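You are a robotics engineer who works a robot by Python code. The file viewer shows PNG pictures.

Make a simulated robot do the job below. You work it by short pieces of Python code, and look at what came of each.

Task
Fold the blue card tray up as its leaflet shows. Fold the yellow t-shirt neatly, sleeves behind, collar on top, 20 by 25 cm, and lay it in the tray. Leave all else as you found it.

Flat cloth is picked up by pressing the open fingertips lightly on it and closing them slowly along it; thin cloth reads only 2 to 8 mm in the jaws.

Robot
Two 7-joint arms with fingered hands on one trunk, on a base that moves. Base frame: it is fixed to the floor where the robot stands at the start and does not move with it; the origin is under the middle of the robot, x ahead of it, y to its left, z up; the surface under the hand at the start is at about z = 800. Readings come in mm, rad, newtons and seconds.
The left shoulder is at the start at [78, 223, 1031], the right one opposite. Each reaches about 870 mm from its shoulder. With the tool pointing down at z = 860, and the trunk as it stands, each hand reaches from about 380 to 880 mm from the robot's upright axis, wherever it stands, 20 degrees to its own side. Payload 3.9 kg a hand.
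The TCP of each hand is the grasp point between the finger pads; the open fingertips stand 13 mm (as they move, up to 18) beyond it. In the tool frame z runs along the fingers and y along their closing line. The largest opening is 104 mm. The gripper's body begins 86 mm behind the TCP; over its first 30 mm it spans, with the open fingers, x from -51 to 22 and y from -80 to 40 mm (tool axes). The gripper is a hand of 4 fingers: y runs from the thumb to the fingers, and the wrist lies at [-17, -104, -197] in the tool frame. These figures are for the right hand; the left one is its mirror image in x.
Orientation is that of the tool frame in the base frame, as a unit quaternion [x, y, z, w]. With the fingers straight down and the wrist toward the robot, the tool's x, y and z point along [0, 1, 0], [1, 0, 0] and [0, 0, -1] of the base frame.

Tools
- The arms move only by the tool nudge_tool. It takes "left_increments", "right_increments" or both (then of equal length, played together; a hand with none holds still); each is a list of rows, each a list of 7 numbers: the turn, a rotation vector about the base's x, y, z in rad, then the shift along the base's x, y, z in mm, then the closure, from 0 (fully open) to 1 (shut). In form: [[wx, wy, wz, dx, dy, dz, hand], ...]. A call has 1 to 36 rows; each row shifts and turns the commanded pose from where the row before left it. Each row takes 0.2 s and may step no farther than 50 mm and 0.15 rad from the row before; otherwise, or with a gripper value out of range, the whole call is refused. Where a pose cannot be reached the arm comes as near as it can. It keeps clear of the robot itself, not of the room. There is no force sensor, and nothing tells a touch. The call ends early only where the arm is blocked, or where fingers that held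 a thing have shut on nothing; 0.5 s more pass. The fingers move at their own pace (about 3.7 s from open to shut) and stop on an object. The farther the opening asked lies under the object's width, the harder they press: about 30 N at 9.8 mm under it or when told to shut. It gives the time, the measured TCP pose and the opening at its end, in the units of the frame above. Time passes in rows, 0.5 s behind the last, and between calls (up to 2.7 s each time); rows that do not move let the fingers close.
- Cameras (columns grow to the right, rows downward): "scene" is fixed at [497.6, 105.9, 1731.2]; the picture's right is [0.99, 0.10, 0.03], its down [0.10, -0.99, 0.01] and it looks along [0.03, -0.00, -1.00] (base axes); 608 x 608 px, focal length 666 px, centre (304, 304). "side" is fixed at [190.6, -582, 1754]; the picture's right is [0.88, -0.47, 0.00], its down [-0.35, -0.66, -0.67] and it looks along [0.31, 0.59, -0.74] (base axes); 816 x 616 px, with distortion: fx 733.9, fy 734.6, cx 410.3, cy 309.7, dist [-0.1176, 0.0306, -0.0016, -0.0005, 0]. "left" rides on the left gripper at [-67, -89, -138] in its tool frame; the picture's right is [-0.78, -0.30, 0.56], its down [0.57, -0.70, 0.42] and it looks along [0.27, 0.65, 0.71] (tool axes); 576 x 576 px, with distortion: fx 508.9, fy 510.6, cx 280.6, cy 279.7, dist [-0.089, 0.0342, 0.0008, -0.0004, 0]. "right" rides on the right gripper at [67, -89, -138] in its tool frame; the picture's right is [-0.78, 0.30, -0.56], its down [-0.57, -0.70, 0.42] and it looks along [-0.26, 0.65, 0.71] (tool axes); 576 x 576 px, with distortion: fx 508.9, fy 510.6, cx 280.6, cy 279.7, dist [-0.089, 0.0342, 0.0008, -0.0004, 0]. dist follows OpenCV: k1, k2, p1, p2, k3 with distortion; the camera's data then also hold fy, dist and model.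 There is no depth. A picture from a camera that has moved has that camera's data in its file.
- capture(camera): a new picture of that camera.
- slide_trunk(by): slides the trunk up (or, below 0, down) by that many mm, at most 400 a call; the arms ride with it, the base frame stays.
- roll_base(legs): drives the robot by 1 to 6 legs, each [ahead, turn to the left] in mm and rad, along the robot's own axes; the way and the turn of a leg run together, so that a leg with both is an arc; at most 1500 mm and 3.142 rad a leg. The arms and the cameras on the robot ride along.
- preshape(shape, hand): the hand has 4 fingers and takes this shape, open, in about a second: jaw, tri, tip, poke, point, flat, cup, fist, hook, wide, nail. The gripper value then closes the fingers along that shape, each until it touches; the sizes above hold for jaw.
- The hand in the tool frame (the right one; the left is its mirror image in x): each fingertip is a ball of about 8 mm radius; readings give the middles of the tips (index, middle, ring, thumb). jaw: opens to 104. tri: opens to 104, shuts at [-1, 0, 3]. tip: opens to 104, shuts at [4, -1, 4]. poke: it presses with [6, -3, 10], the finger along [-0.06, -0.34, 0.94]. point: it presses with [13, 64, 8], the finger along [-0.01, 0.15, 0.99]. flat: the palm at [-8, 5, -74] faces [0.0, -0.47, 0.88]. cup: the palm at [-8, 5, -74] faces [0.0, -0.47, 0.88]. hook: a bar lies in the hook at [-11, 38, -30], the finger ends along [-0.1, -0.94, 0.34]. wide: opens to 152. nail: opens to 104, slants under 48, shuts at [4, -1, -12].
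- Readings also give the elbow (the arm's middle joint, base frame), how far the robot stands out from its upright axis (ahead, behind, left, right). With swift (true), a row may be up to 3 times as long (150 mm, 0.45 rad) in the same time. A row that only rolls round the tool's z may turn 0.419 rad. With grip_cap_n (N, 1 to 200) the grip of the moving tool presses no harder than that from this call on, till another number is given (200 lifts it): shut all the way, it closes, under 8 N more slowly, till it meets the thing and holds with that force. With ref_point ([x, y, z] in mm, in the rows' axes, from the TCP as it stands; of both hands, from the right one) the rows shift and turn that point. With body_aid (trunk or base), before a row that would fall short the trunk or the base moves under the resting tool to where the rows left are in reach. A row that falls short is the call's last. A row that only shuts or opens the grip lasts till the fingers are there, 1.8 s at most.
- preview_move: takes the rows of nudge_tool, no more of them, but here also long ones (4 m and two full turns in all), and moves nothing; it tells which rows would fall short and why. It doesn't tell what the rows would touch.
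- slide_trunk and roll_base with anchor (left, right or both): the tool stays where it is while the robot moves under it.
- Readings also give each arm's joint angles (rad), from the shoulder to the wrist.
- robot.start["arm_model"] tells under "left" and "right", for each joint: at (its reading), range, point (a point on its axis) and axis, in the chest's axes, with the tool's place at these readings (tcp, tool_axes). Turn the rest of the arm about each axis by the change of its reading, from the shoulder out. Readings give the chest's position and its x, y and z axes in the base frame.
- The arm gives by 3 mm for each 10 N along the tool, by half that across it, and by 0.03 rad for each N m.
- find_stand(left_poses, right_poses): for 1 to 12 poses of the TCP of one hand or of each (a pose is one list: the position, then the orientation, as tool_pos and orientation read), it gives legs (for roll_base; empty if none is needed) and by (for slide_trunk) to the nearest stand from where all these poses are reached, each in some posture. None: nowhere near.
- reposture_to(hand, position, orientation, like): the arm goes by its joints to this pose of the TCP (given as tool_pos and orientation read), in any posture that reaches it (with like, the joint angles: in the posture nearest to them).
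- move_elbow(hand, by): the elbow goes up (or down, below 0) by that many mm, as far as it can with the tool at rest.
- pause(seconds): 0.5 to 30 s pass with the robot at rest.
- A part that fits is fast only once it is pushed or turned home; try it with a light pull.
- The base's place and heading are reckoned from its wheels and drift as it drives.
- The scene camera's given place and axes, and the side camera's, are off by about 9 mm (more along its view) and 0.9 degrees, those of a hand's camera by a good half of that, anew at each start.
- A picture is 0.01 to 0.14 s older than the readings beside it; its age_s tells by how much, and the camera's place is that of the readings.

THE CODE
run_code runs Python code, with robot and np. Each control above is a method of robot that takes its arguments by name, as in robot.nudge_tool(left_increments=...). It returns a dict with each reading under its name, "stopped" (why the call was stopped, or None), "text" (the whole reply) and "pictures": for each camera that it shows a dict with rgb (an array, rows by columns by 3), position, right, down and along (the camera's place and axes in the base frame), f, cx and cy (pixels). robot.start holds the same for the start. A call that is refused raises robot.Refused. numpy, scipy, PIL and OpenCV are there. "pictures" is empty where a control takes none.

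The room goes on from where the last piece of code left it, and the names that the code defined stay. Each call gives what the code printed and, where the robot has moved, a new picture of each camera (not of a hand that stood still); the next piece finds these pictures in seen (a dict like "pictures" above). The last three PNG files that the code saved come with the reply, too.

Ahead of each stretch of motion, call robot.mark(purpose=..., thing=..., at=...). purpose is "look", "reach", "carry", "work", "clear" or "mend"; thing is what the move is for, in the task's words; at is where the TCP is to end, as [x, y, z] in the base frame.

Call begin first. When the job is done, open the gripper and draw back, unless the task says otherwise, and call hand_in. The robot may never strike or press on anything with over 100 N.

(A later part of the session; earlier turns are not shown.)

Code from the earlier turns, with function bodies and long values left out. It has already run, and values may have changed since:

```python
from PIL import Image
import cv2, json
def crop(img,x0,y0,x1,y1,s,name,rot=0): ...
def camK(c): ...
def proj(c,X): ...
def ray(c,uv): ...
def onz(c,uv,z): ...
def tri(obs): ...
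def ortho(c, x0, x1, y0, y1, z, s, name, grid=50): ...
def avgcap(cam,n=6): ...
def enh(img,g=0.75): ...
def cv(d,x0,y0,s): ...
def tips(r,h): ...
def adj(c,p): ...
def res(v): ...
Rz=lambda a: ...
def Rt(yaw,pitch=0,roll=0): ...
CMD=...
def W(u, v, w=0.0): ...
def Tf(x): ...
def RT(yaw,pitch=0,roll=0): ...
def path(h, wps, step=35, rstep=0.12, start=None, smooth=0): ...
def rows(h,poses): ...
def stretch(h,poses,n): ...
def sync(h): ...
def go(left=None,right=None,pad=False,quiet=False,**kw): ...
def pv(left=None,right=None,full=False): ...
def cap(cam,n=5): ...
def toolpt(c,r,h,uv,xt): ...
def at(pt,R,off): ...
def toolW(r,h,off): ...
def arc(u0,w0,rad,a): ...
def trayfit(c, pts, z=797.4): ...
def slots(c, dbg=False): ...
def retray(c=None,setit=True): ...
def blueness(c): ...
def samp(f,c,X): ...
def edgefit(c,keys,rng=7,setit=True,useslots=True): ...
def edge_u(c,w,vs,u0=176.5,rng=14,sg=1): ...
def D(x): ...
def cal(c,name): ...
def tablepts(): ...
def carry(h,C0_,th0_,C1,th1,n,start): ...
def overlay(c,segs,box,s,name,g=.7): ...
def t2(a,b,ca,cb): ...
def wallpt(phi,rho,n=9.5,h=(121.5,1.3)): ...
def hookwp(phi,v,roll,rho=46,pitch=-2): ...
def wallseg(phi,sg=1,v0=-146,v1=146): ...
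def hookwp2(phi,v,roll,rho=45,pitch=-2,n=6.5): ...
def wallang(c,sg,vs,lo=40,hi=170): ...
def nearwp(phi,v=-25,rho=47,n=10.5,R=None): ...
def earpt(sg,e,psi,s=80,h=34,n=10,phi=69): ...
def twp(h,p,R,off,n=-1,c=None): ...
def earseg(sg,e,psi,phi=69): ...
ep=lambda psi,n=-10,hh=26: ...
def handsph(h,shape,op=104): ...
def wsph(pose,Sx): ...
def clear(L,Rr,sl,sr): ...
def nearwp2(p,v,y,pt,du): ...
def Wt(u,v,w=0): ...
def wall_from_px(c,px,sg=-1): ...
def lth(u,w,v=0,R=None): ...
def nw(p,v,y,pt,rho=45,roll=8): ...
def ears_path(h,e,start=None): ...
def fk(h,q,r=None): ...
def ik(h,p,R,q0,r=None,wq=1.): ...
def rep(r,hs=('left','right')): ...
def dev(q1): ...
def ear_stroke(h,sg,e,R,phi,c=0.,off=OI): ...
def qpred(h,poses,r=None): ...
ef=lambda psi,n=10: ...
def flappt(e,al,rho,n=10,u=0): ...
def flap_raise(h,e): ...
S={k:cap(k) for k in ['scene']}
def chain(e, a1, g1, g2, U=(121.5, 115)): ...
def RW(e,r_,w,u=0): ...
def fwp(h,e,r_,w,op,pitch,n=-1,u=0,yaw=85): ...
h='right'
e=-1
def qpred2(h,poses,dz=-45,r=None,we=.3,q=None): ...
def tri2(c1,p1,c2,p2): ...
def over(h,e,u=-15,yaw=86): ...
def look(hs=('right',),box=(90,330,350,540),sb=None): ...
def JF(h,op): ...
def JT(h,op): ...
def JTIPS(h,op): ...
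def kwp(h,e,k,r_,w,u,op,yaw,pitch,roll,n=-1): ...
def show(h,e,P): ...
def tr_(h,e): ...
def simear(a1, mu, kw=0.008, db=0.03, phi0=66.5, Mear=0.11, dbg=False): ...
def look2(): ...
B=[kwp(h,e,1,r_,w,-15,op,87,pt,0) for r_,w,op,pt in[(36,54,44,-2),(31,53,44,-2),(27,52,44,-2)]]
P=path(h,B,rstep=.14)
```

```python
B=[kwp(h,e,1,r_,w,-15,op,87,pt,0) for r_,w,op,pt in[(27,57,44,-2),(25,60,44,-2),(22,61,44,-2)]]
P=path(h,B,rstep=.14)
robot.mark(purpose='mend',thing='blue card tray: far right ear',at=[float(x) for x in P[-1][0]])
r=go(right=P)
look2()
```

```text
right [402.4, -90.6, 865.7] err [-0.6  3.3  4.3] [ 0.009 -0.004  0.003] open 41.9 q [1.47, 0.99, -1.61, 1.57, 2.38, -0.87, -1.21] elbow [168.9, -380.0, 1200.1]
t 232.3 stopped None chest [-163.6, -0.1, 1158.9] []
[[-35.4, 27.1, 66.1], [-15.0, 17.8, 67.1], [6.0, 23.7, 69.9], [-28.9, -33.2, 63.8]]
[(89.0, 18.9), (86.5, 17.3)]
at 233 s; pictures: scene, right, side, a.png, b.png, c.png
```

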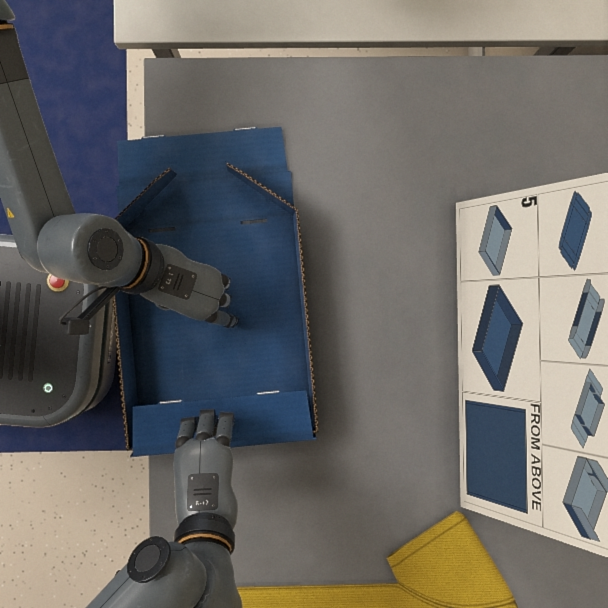

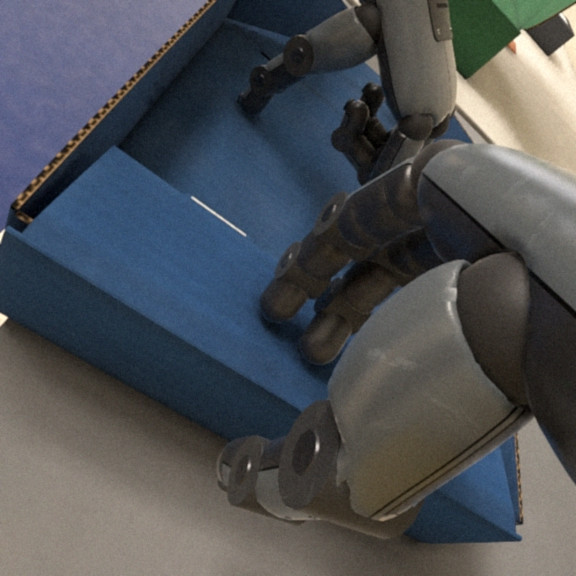

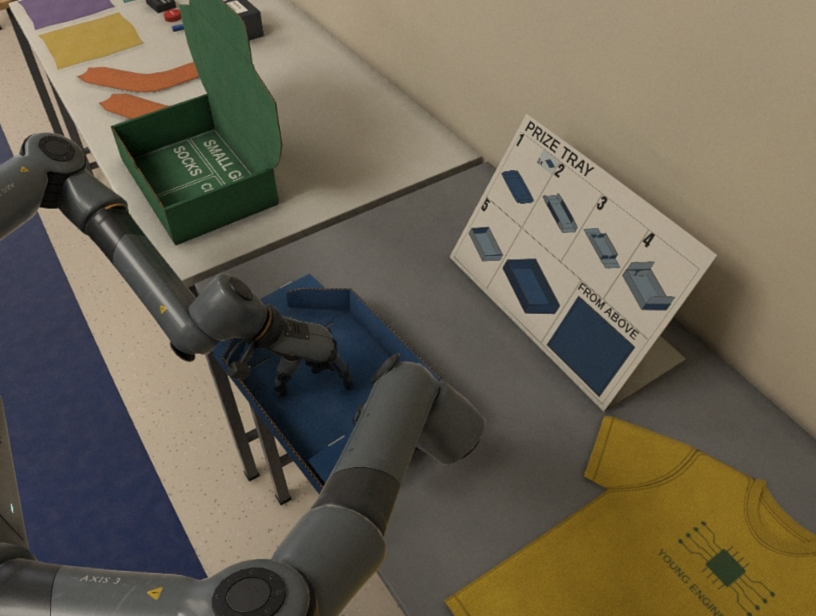

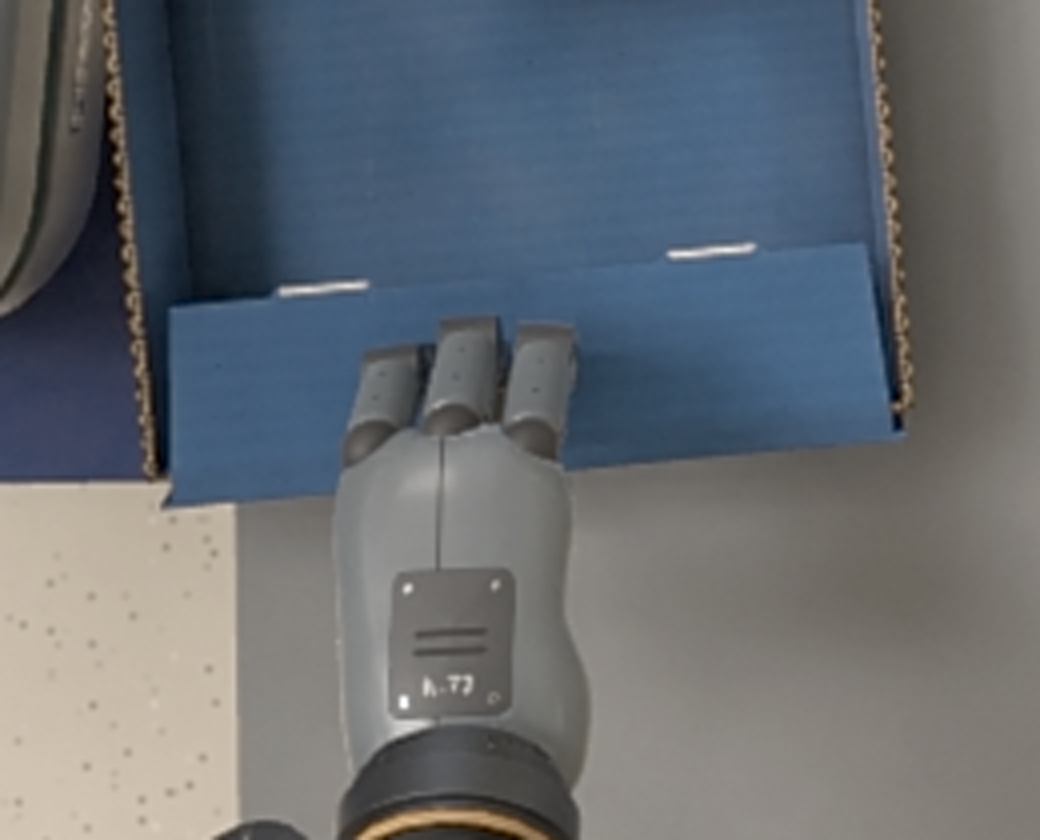

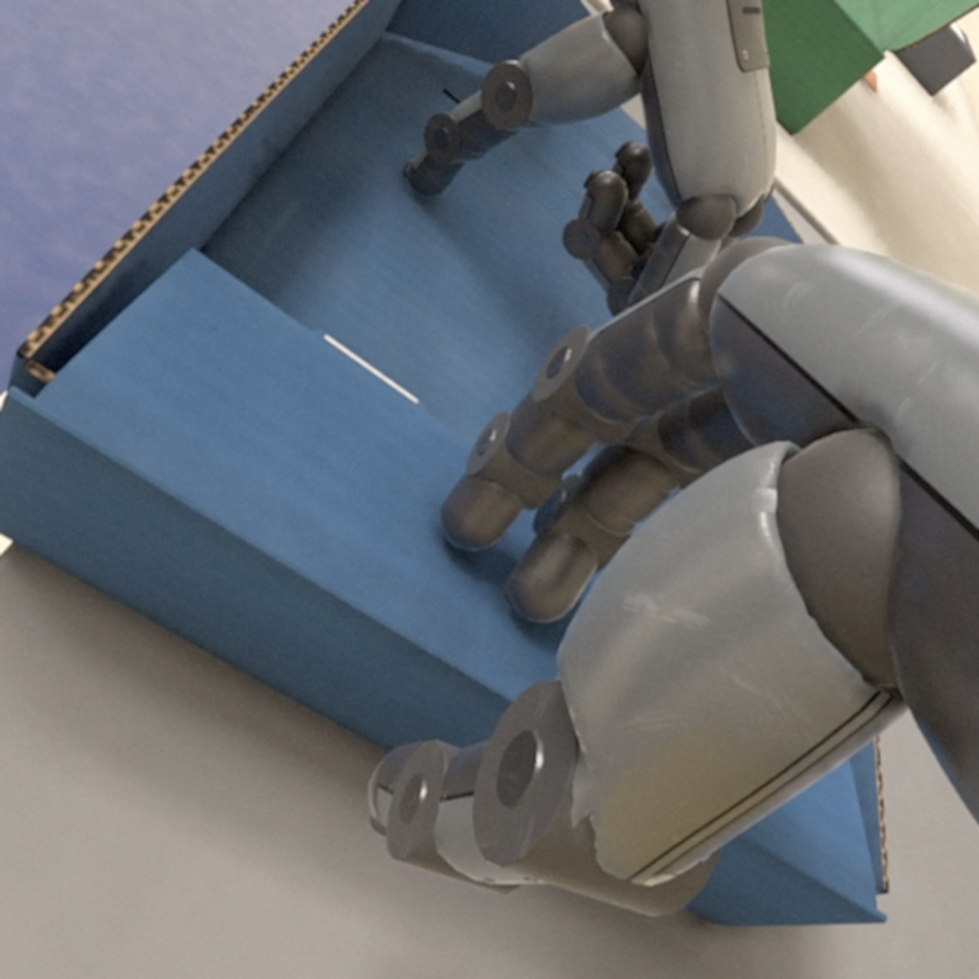

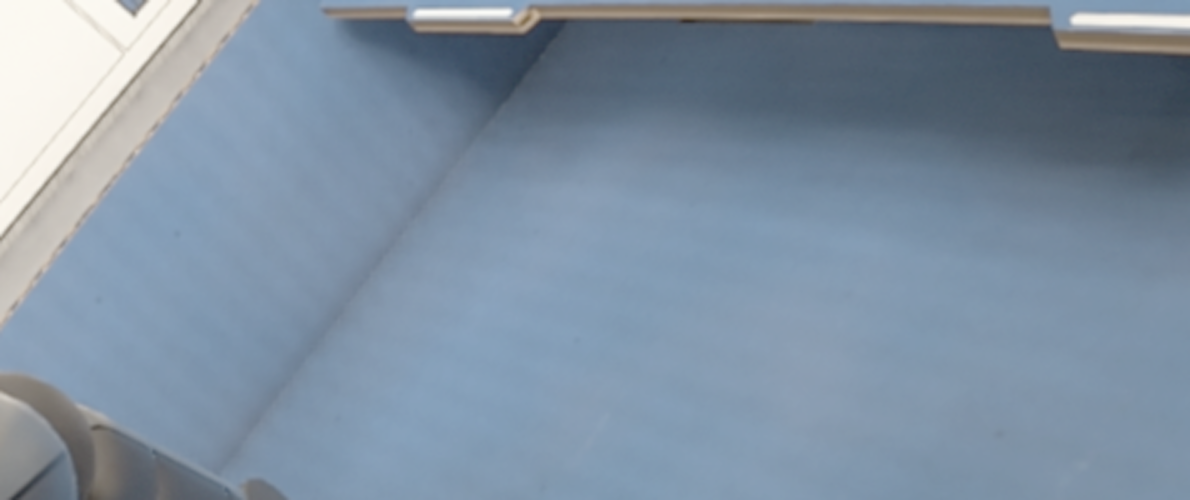

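```python
B=[kwp(h,e,1,r_,w,-12,op,88,pt,0) for r_,w,op,pt in[(31,59,42,-4),(38,55,39,-6),(39,49,36,-6),(37,44,33,-2),(35,39,30,4),(32,35,27,10),(28,31,23,16),(24,28,19,21)]]
P=path(h,B,rstep=.14);show(h,e,P);o=qpred(h,P)
robot.mark(purpose='work',thing='blue card tray: right inner wall',at=[float(x) for x in P[-1][0]])
r=go(right=P)
look2()
```

```text
[[-32, 31, 58], [-12, 31, 59], [10, 32, 63], [-25, -25, 57]]
[[-32, 38, 54], [-12, 38, 55], [10, 39, 59], [-24, -15, 51]]
[[-32, 39, 48], [-12, 39, 49], [10, 40, 53], [-24, -11, 45]]
[[-32, 37, 43], [-12, 37, 44], [10, 38, 48], [-24, -10, 44]]
[[-32, 35, 38], [-12, 35, 39], [10, 37, 43], [-24, -9, 44]]
[[-32, 32, 34], [-12, 32, 35], [10, 34, 38], [-24, -8, 44]]
[[-32, 28, 30], [-12, 28, 31], [11, 30, 34], [-24, -7, 43]]
[[-32, 24, 27], [-12, 24, 28], [11, 27, 31], [-24, -6, 41]]
right qmin [1.41, 0.74, -1.89, 1.5, 2.09, -0.88, -1.28, 0.0] 
     qmax [1.69, 0.95, -1.57, 1.57, 2.42, -0.82, -0.82, 0.0]
right [404.6, -74.6, 836.7] err [0.5 1.9 1.5] [ 0.004 -0.008  0.006] open 31.5 q [1.69, 0.74, -1.89, 1.57, 2.08, -0.83, -0.82] elbow [201.0, -305.0, 1233.9]
t 234.9 stopped None chest [-163.3, -0.3, 1159.8] []
[[-30.6, 33.6, 26.9], [-10.4, 32.4, 28.2], [9.5, 30.0, 32.2], [-21.8, -10.1, 44.6]]
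[(88.5, 18.8), (87.0, 17.7)]
at 235 s; pictures: scene, right, side, a.png, b.png, c.png
```

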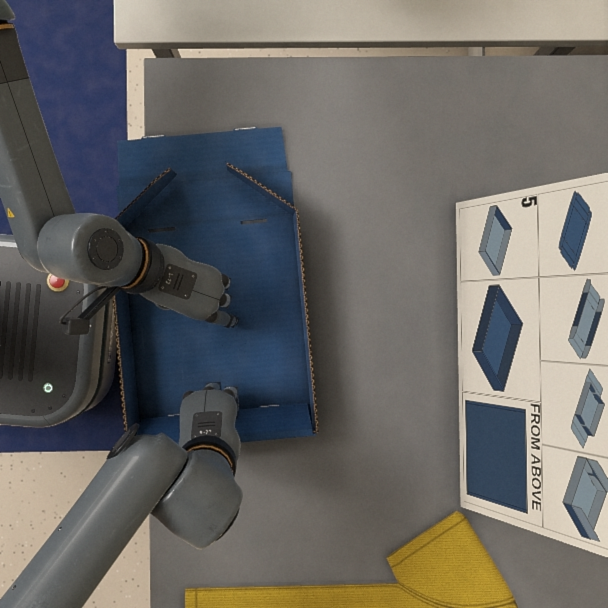

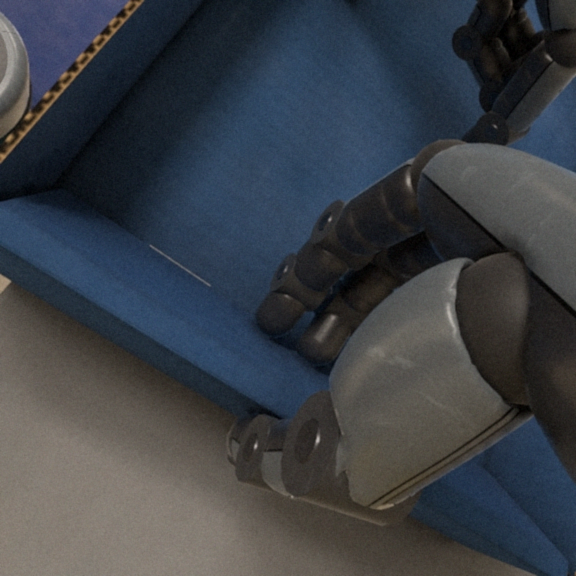

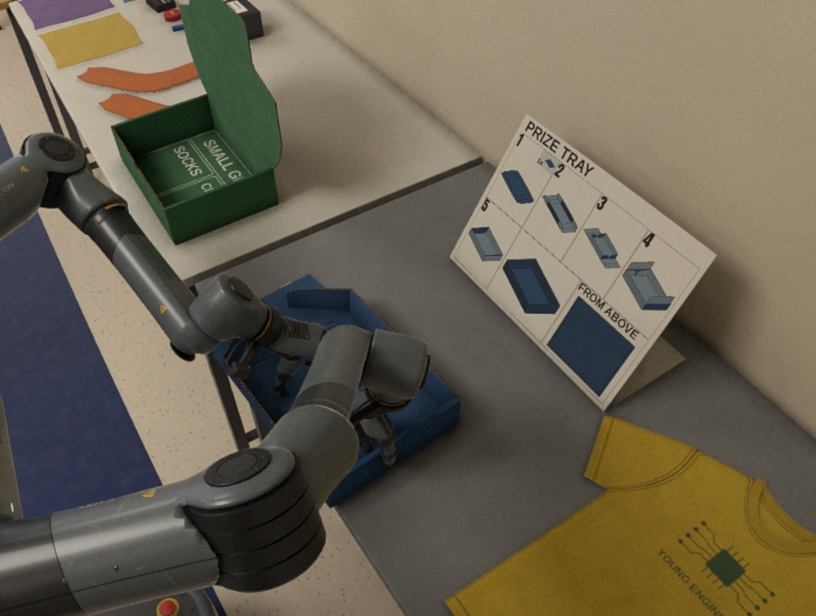

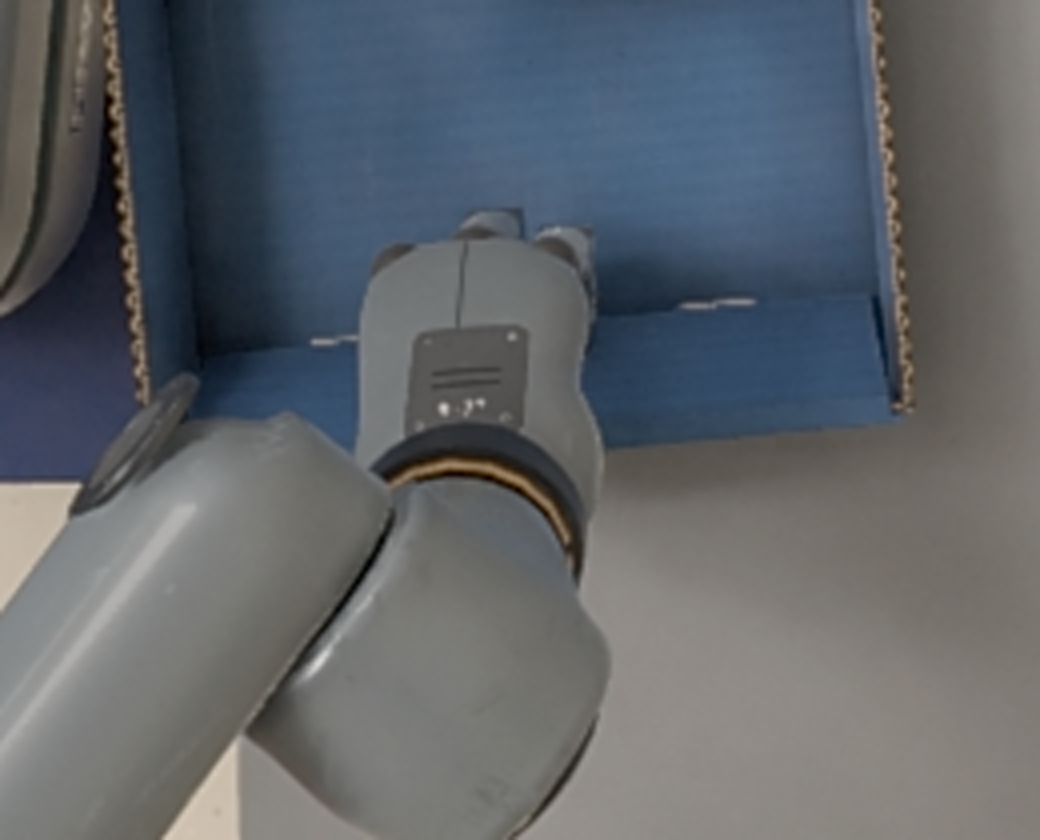

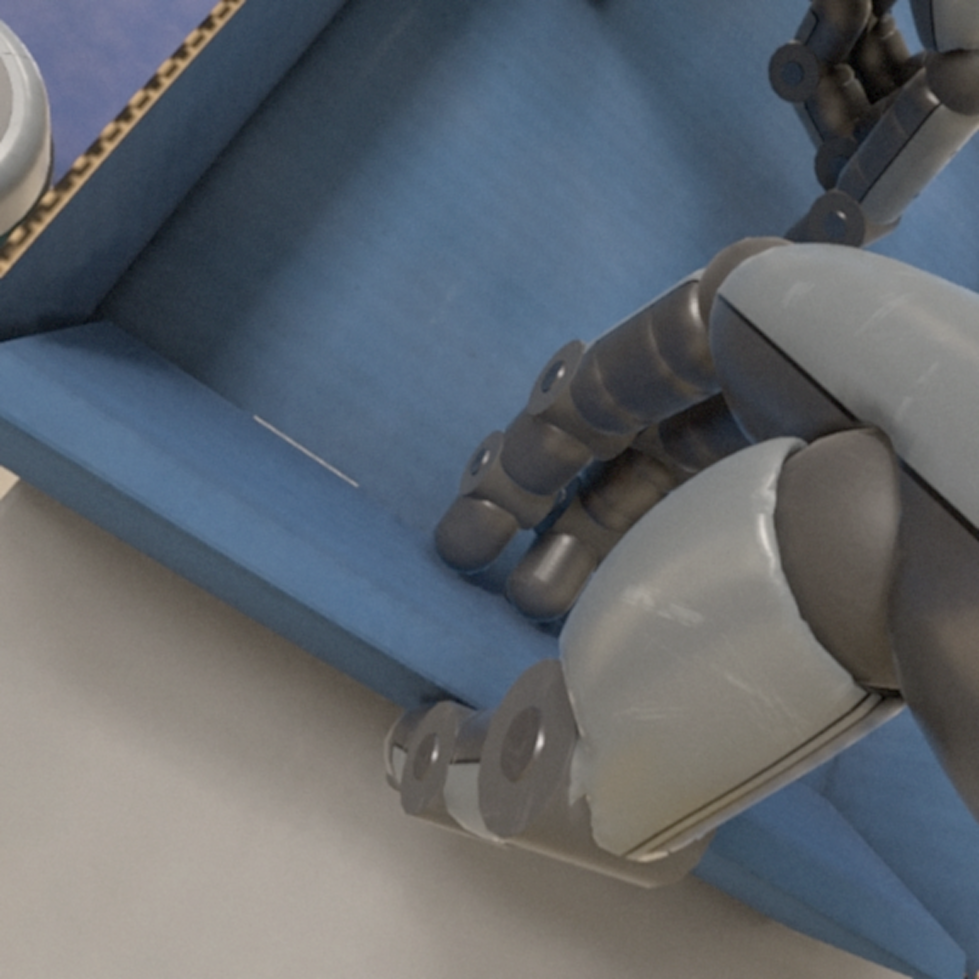

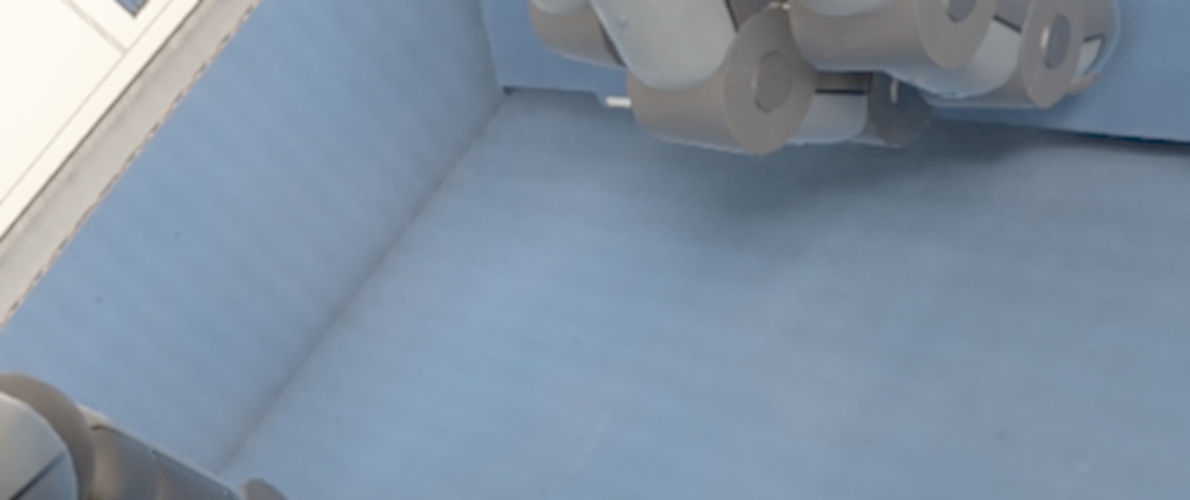

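```python
for k in ['scene','right','left','side']: S[k]=cap(k,9)
for a,b in[((90+203/4,330+356/4),(100/1.7,320/1.7)),((90+311/4,330+343/4),(254/1.7,417/1.7))]:
    X,g=tri([(S['scene'],a),(S['right'],b)]);q=Tf(X);print(q.round(1),g,'r',round(q[1]+149.5,1))
for a,b in[((90+871/4,330+294/4),(100+500/2.5,87/2.5)),((90+755/4,330+301/4),(100+607/2.5,102/2.5))]:
    X,g=tri([(S['scene'],a),(S['left'],b)]);q=Tf(X);print(q.round(1),g,'r',round(q[1]+149.5,1))
segs=chain(-1,90,100,52)
overlay(S['scene'],segs,(230,380,340,460),9,'a.png')
overlay(S['side'],segs,(390,370,480,460),11,'b.png',g=.5)
crop(enh(S['left']['rgb'],.45),260,0,400,80,8,'c.png')
```

```text
[-117.2 -113.6    7.4] [1.5, 1.5] r 35.9
[ -80.  -112.6    6.3] [1.1, 1.1] r 36.9
[ 114.5 -113.4    2.7] [2.2, 2.2] r 36.1
[  74.8 -111.2    4. ] [2.9, 2.9] r 38.3
at 238 s; pictures: a.png, b.png, c.png
```

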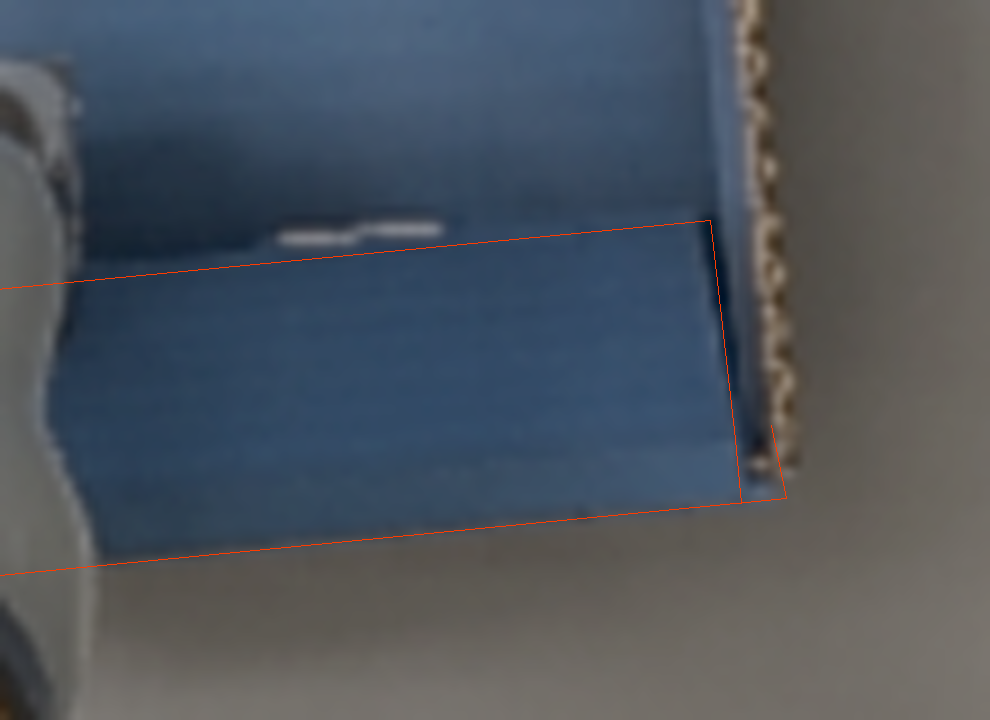

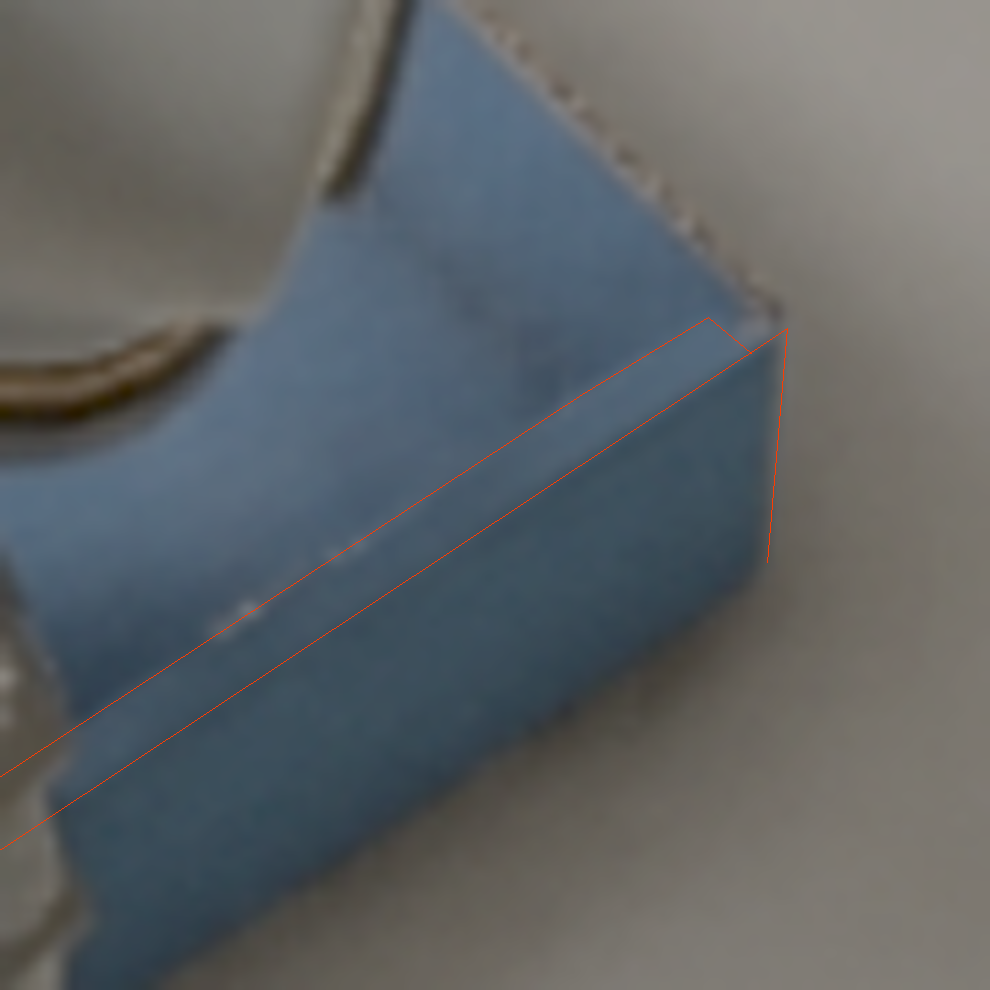

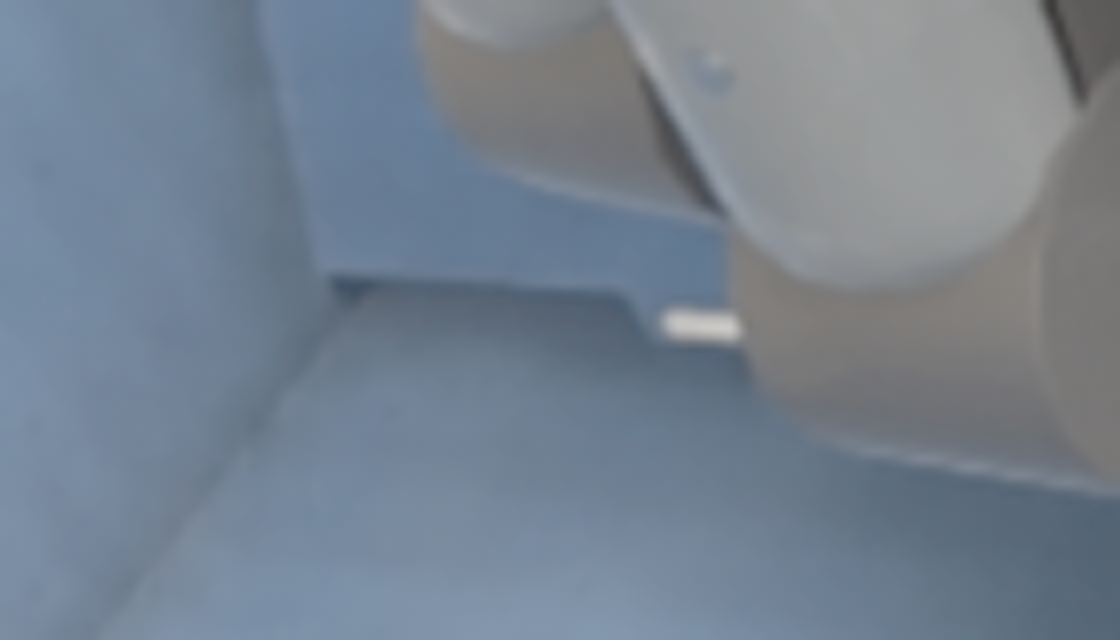

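```python
def stretchimg(im,box,s,name,lo=2,hi=98):
    x0,y0,x1,y1=box;a=im[y0:y1,x0:x1].astype(np.float32);g=a[...,2]
    l,h_=np.percentile(g,[lo,hi]);a=np.clip((a-l*.8)/(h_-l*.8),0,1)*255
    Image.fromarray(cv2.resize(a.astype(np.uint8),None,fx=s,fy=s,interpolation=cv2.INTER_CUBIC)).save(name)
S['right']=cap('right',20);S['scene']=cap('scene',20)
stretchimg(S['right']['rgb'],(0,140,300,440),3.4,'a.png',2,75)
stretchimg(S['right']['rgb'],(400,400,576,576),5,'b.png',2,85)
stretchimg(S['scene']['rgb'],(235,390,330,450),11,'c.png',2,90)
```

```text
at 241 s; pictures: a.png, b.png, c.png
```

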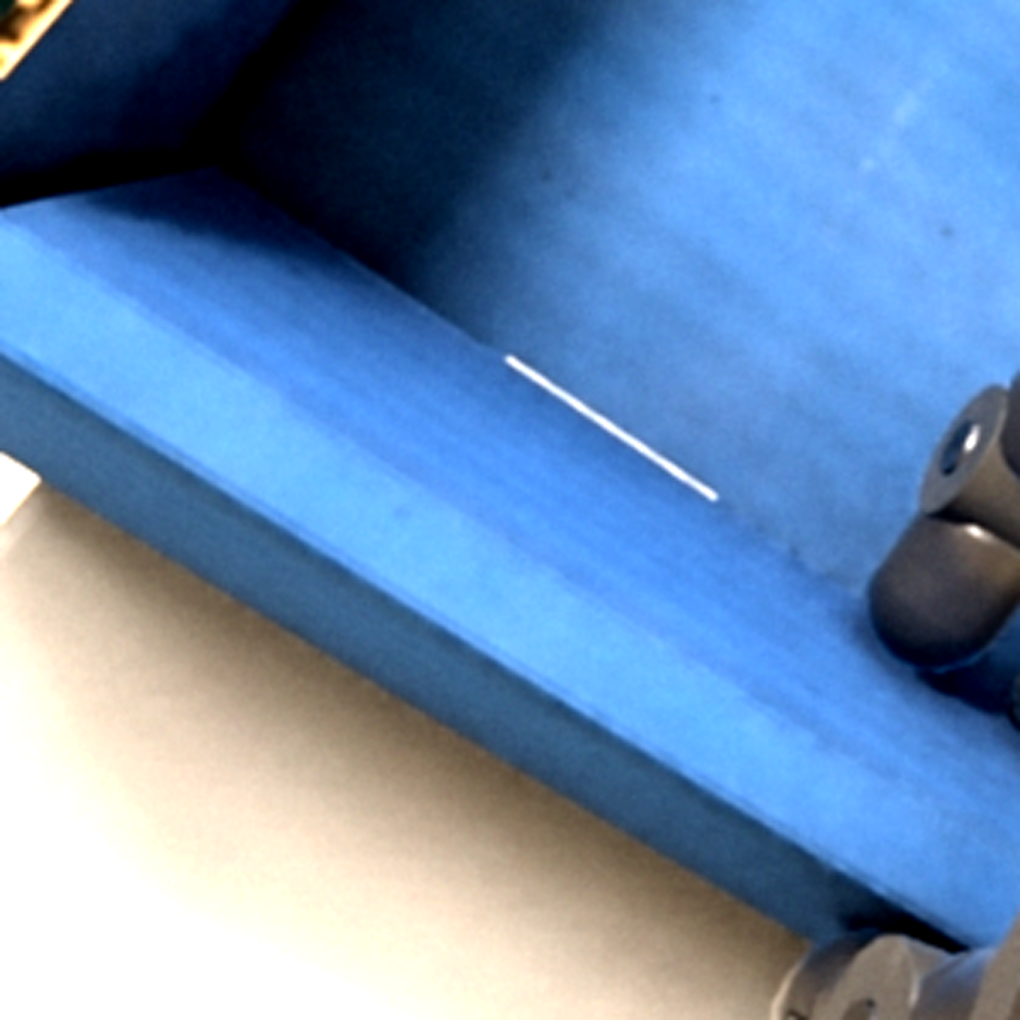

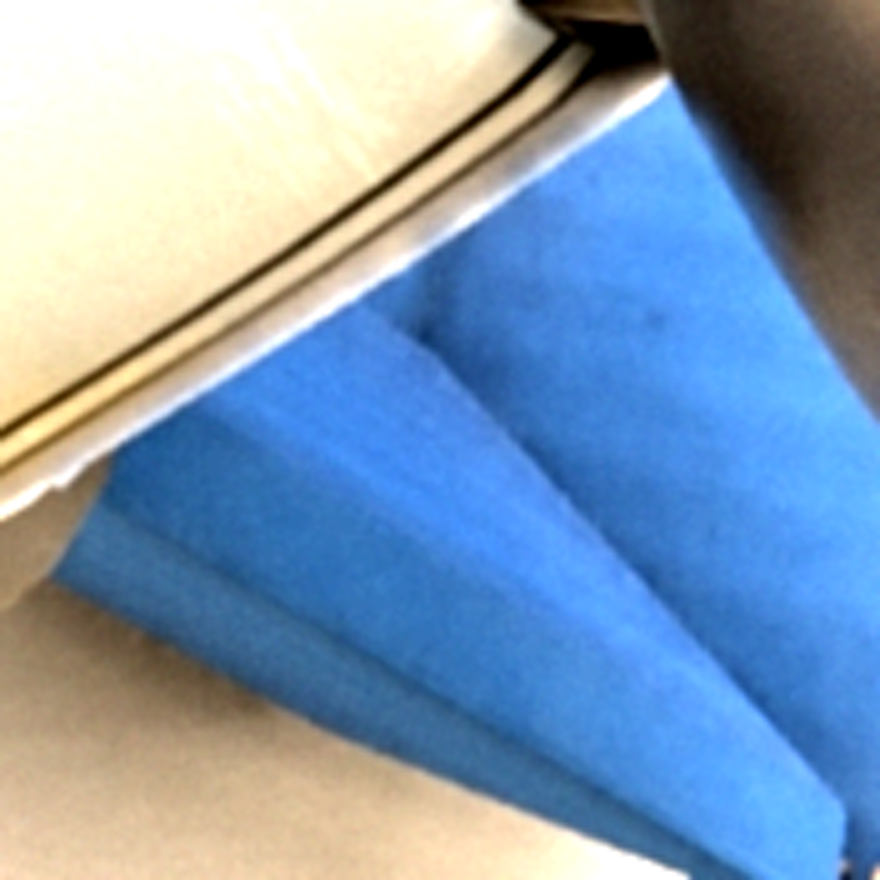

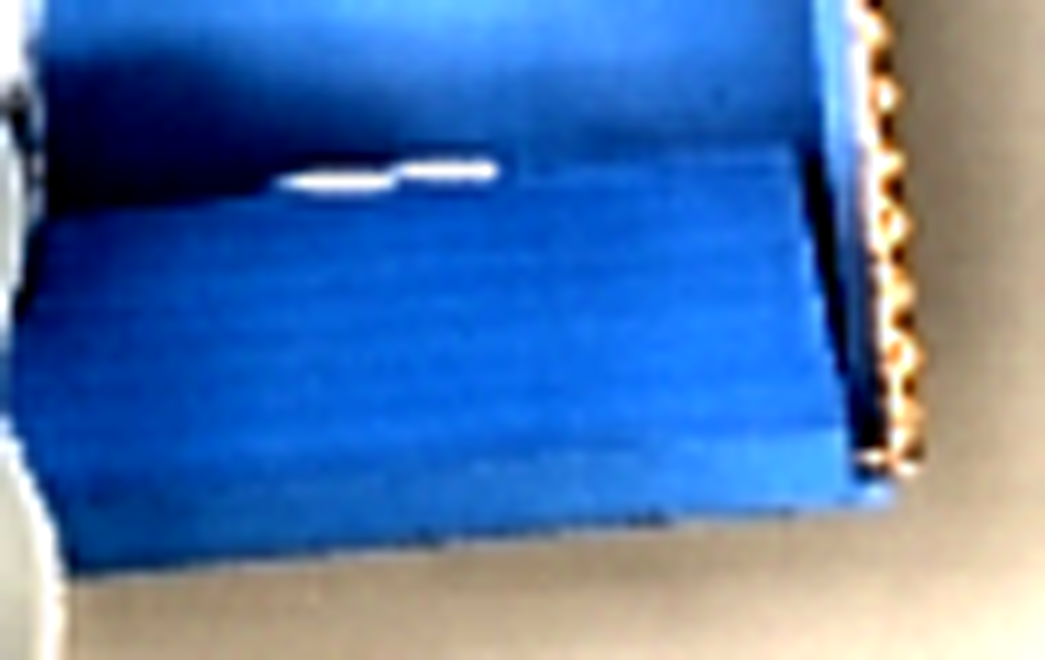

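```python
def rwray(c,px,e=-1):
    p,v=ray(c,[px]);a=Tf(p);b=Tf(p+v[0]*100);f=lambda q:np.array([149.5-e*q[1],q[2]]);o=f(a);d=f(b)-o;return o,d/np.linalg.norm(d)
def rat(c,px,w):
    o,d=rwray(c,px);return o[0]+d[0]*(w-o[1])/d[1],d[0]/d[1]
R_=S['right'];Sc=S['scene']
print('cam',rwray(R_,(100,100))[0],rwray(Sc,(300,300))[0],rwray(S['side'],(300,300))[0],rwray(S['left'],(300,300))[0])
for n,px,w in[('out bottom',(400/3.4,140+705/3.4),0),('out top',(400/3.4,140+590/3.4),59),('crease2',(400/3.4,140+468/3.4),55),('edge',(400/3.4,140+293/3.4),6),('stripe',(510/3.4,140+358/3.4),4),
   ('f out bottom',(400+300/5,400+712/5),0),('f out top',(400+300/5,400+630/5),59),('f crease2',(400+400/5,400+515/5),55),('f edge',(400+400/5,400+325/5),6)]:
    print(n,np.round(rat(R_,px,w),2))
for n,px,w in[('out top',(235+700/11,390+518/11),59),('crease2',(235+700/11,390+438/11),55),('edge',(235+700/11,390+157/11),6),('stripe',(235+395/11,390+176/11),4)]:
    print('scene',n,np.round(rat(Sc,px,w),2))
for n,px,w in[('edge',(260+500/8,284/8),6),('tabtip',(260+700/8,342/8),3)]:
    print('left',n,np.round(rat(S['left'],px,w),2))
for n,px,w in[('out bottom',(390+500/11,370+745/11),0),('out top',(390+500/11,370+515/11),59),('sil',(390+600/11,370+388/11),55)]:
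    print('side',n,np.round(rat(S['side'],px,w),2))
```

```text
cam [-17.41460114 195.79108712] [171.15063343 922.52836865] [-455.15064959  962.70132888] [167.87734111 146.76115247]
out bottom [-0.18 -0.09]
out top [ 2.03 -0.14]
crease2 [10.8 -0.2]
edge [36.86 -0.29]
stripe [38.17 -0.29]
f out bottom [-0.34 -0.09]
f out top [-0.73 -0.12]
f crease2 [10.33 -0.2 ]
f edge [36.01 -0.28]
scene out top [0.24 0.2 ]
scene crease2 [8.88 0.19]
scene edge [34.7   0.15]
scene stripe [35.71  0.15]
left edge [40.69  0.9 ]
left tabtip [41.3   0.88]
side out bottom [ 0.57 -0.47]
side out top [ 0.56 -0.5 ]
side sil [10.19 -0.51]
at 241 s; pictures: none, as the robot has not moved
```

```python
print('slot near edge',np.round(rat(S['left'],(400,24/2.5),2.6),2),'slot far top',np.round(rat(S['left'],(400,9/2.5),2.6),2))
print('ear tip on floor',np.round(rat(S['left'],(100+743/2.5,220/2.5),2.6),2),'scene',np.round(rat(S['scene'],(90+606/4,330+247/4),2.6),2))
S['left']=cap('left',20);stretchimg(S['left']['rgb'],(270,0,576,90),4,'a.png',2,95)
```

```text
slot near edge [17.89  1.04] slot far top [14.    1.07]
ear tip on floor [62.55  0.73] scene [58.96  0.12]
at 243 s; pictures: a.png
```

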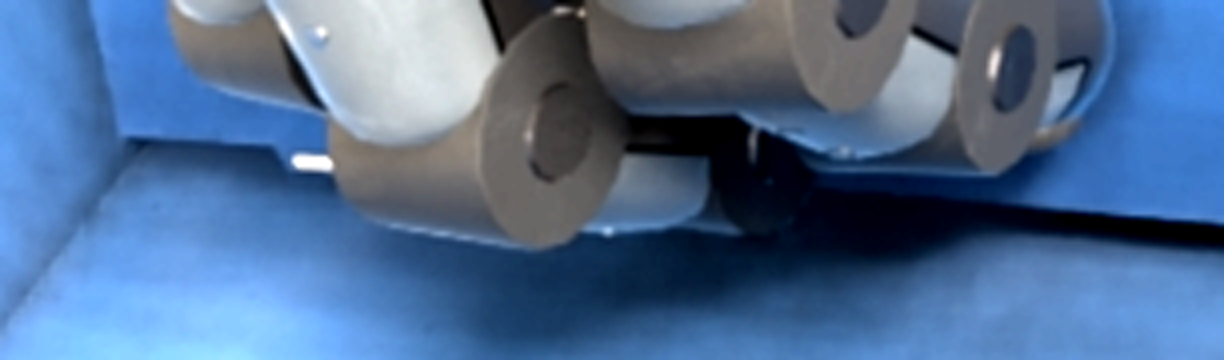

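```python
A=[kwp(h,e,1,r_,w,-8,op,88,pt,0) for r_,w,op,pt in[(28,25,24.5,24),(31.5,22,30,27),(35,19,35,30),(37.5,16.5,40,32),(39,14.5,44,33)]]
def twp2(h,e,r_,w,op,pitch,u=0,yaw=88,n=-1):
    R=RT(-e*yaw,pitch);return (at(RW(e,r_,w,u),R,np.array([-11 if h=='right' else 11,0,3.5])),R,1-op/104,n)
B=[twp2(h,e,r_,w,op,33,-8) for r_,w,op in[(13,29,38.5),(11.5,28.5,33),(10,28,27.5),(8.5,28,22),(7,28,16.5),(5.5,28.5,11),(4.5,29,5.5),(4,29,2),(4,29,2)]]
P=path(h,A+B,rstep=.14);show(h,e,P);o=qpred(h,P);print(clear([CMD['left']],P,'nail','jaw'))
robot.mark(purpose='work',thing='blue card tray: right tabs into their slots',at=[float(x) for x in P[-1][0]])
r=go(right=P)
look2()
```

```text
[[-28, 28, 24], [-8, 28, 25], [15, 31, 28], [-20, -7, 42]]
[[-28, 31, 21], [-8, 31, 22], [15, 34, 24], [-20, -7, 44]]
[[-28, 35, 18], [-8, 35, 19], [15, 38, 21], [-20, -7, 45]]
[[-28, 37, 16], [-8, 37, 16], [15, 41, 19], [-20, -8, 47]]
[[-28, 39, 14], [-8, 39, 14], [15, 42, 16], [-20, -9, 48]]
[[-27, 35, 13], [-8, 35, 14], [15, 38, 16], [-20, -8, 44]]
[[-27, 31, 14], [-8, 31, 15], [15, 35, 17], [-20, -7, 42]]
[[-27, 27, 15], [-8, 28, 16], [15, 31, 18], [-20, -6, 40]]
[[-27, 23, 17], [-8, 24, 18], [15, 27, 19], [-20, -6, 39]]
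[[-28, 19, 18], [-8, 20, 19], [15, 23, 21], [-19, -5, 37]]
[[-28, 16, 20], [-8, 16, 21], [14, 19, 23], [-19, -4, 36]]
[[-28, 12, 22], [-8, 13, 23], [14, 16, 25], [-19, -3, 35]]
[[-28, 10, 23], [-8, 11, 24], [14, 14, 26], [-19, -2, 34]]
[[-28, 10, 23], [-8, 11, 24], [14, 14, 26], [-19, -2, 34]]
right qmin [1.71, 0.58, -1.99, 1.51, 1.99, -0.91, -0.78, 0.0] 
     qmax [1.76, 0.7, -1.91, 1.54, 2.06, -0.86, -0.66, 0.0]
[80, 77, 74, 72, 71, 73, 74, 76, 77, 79, 81, 82, 83, 83]
right [409.7, -83.8, 828.9] err [ 0.9 -4.4 -0.4] [ 0.015  0.    -0.   ] open 24.1 q [1.76, 0.61, -1.99, 1.52, 2.0, -0.89, -0.69] elbow [209.0, -265.9, 1241.0]
t 246.7 stopped None chest [-163.4, -2.1, 1160.3] []
[[-26.6, 12.3, 23.5], [-7.3, 14.1, 20.5], [12.8, 14.5, 24.6], [-20.5, -9.0, 38.2]]
[(87.5, 18.8), (86.5, 14.8)]
at 247 s; pictures: scene, right, side, a.png, b.png, c.png
```

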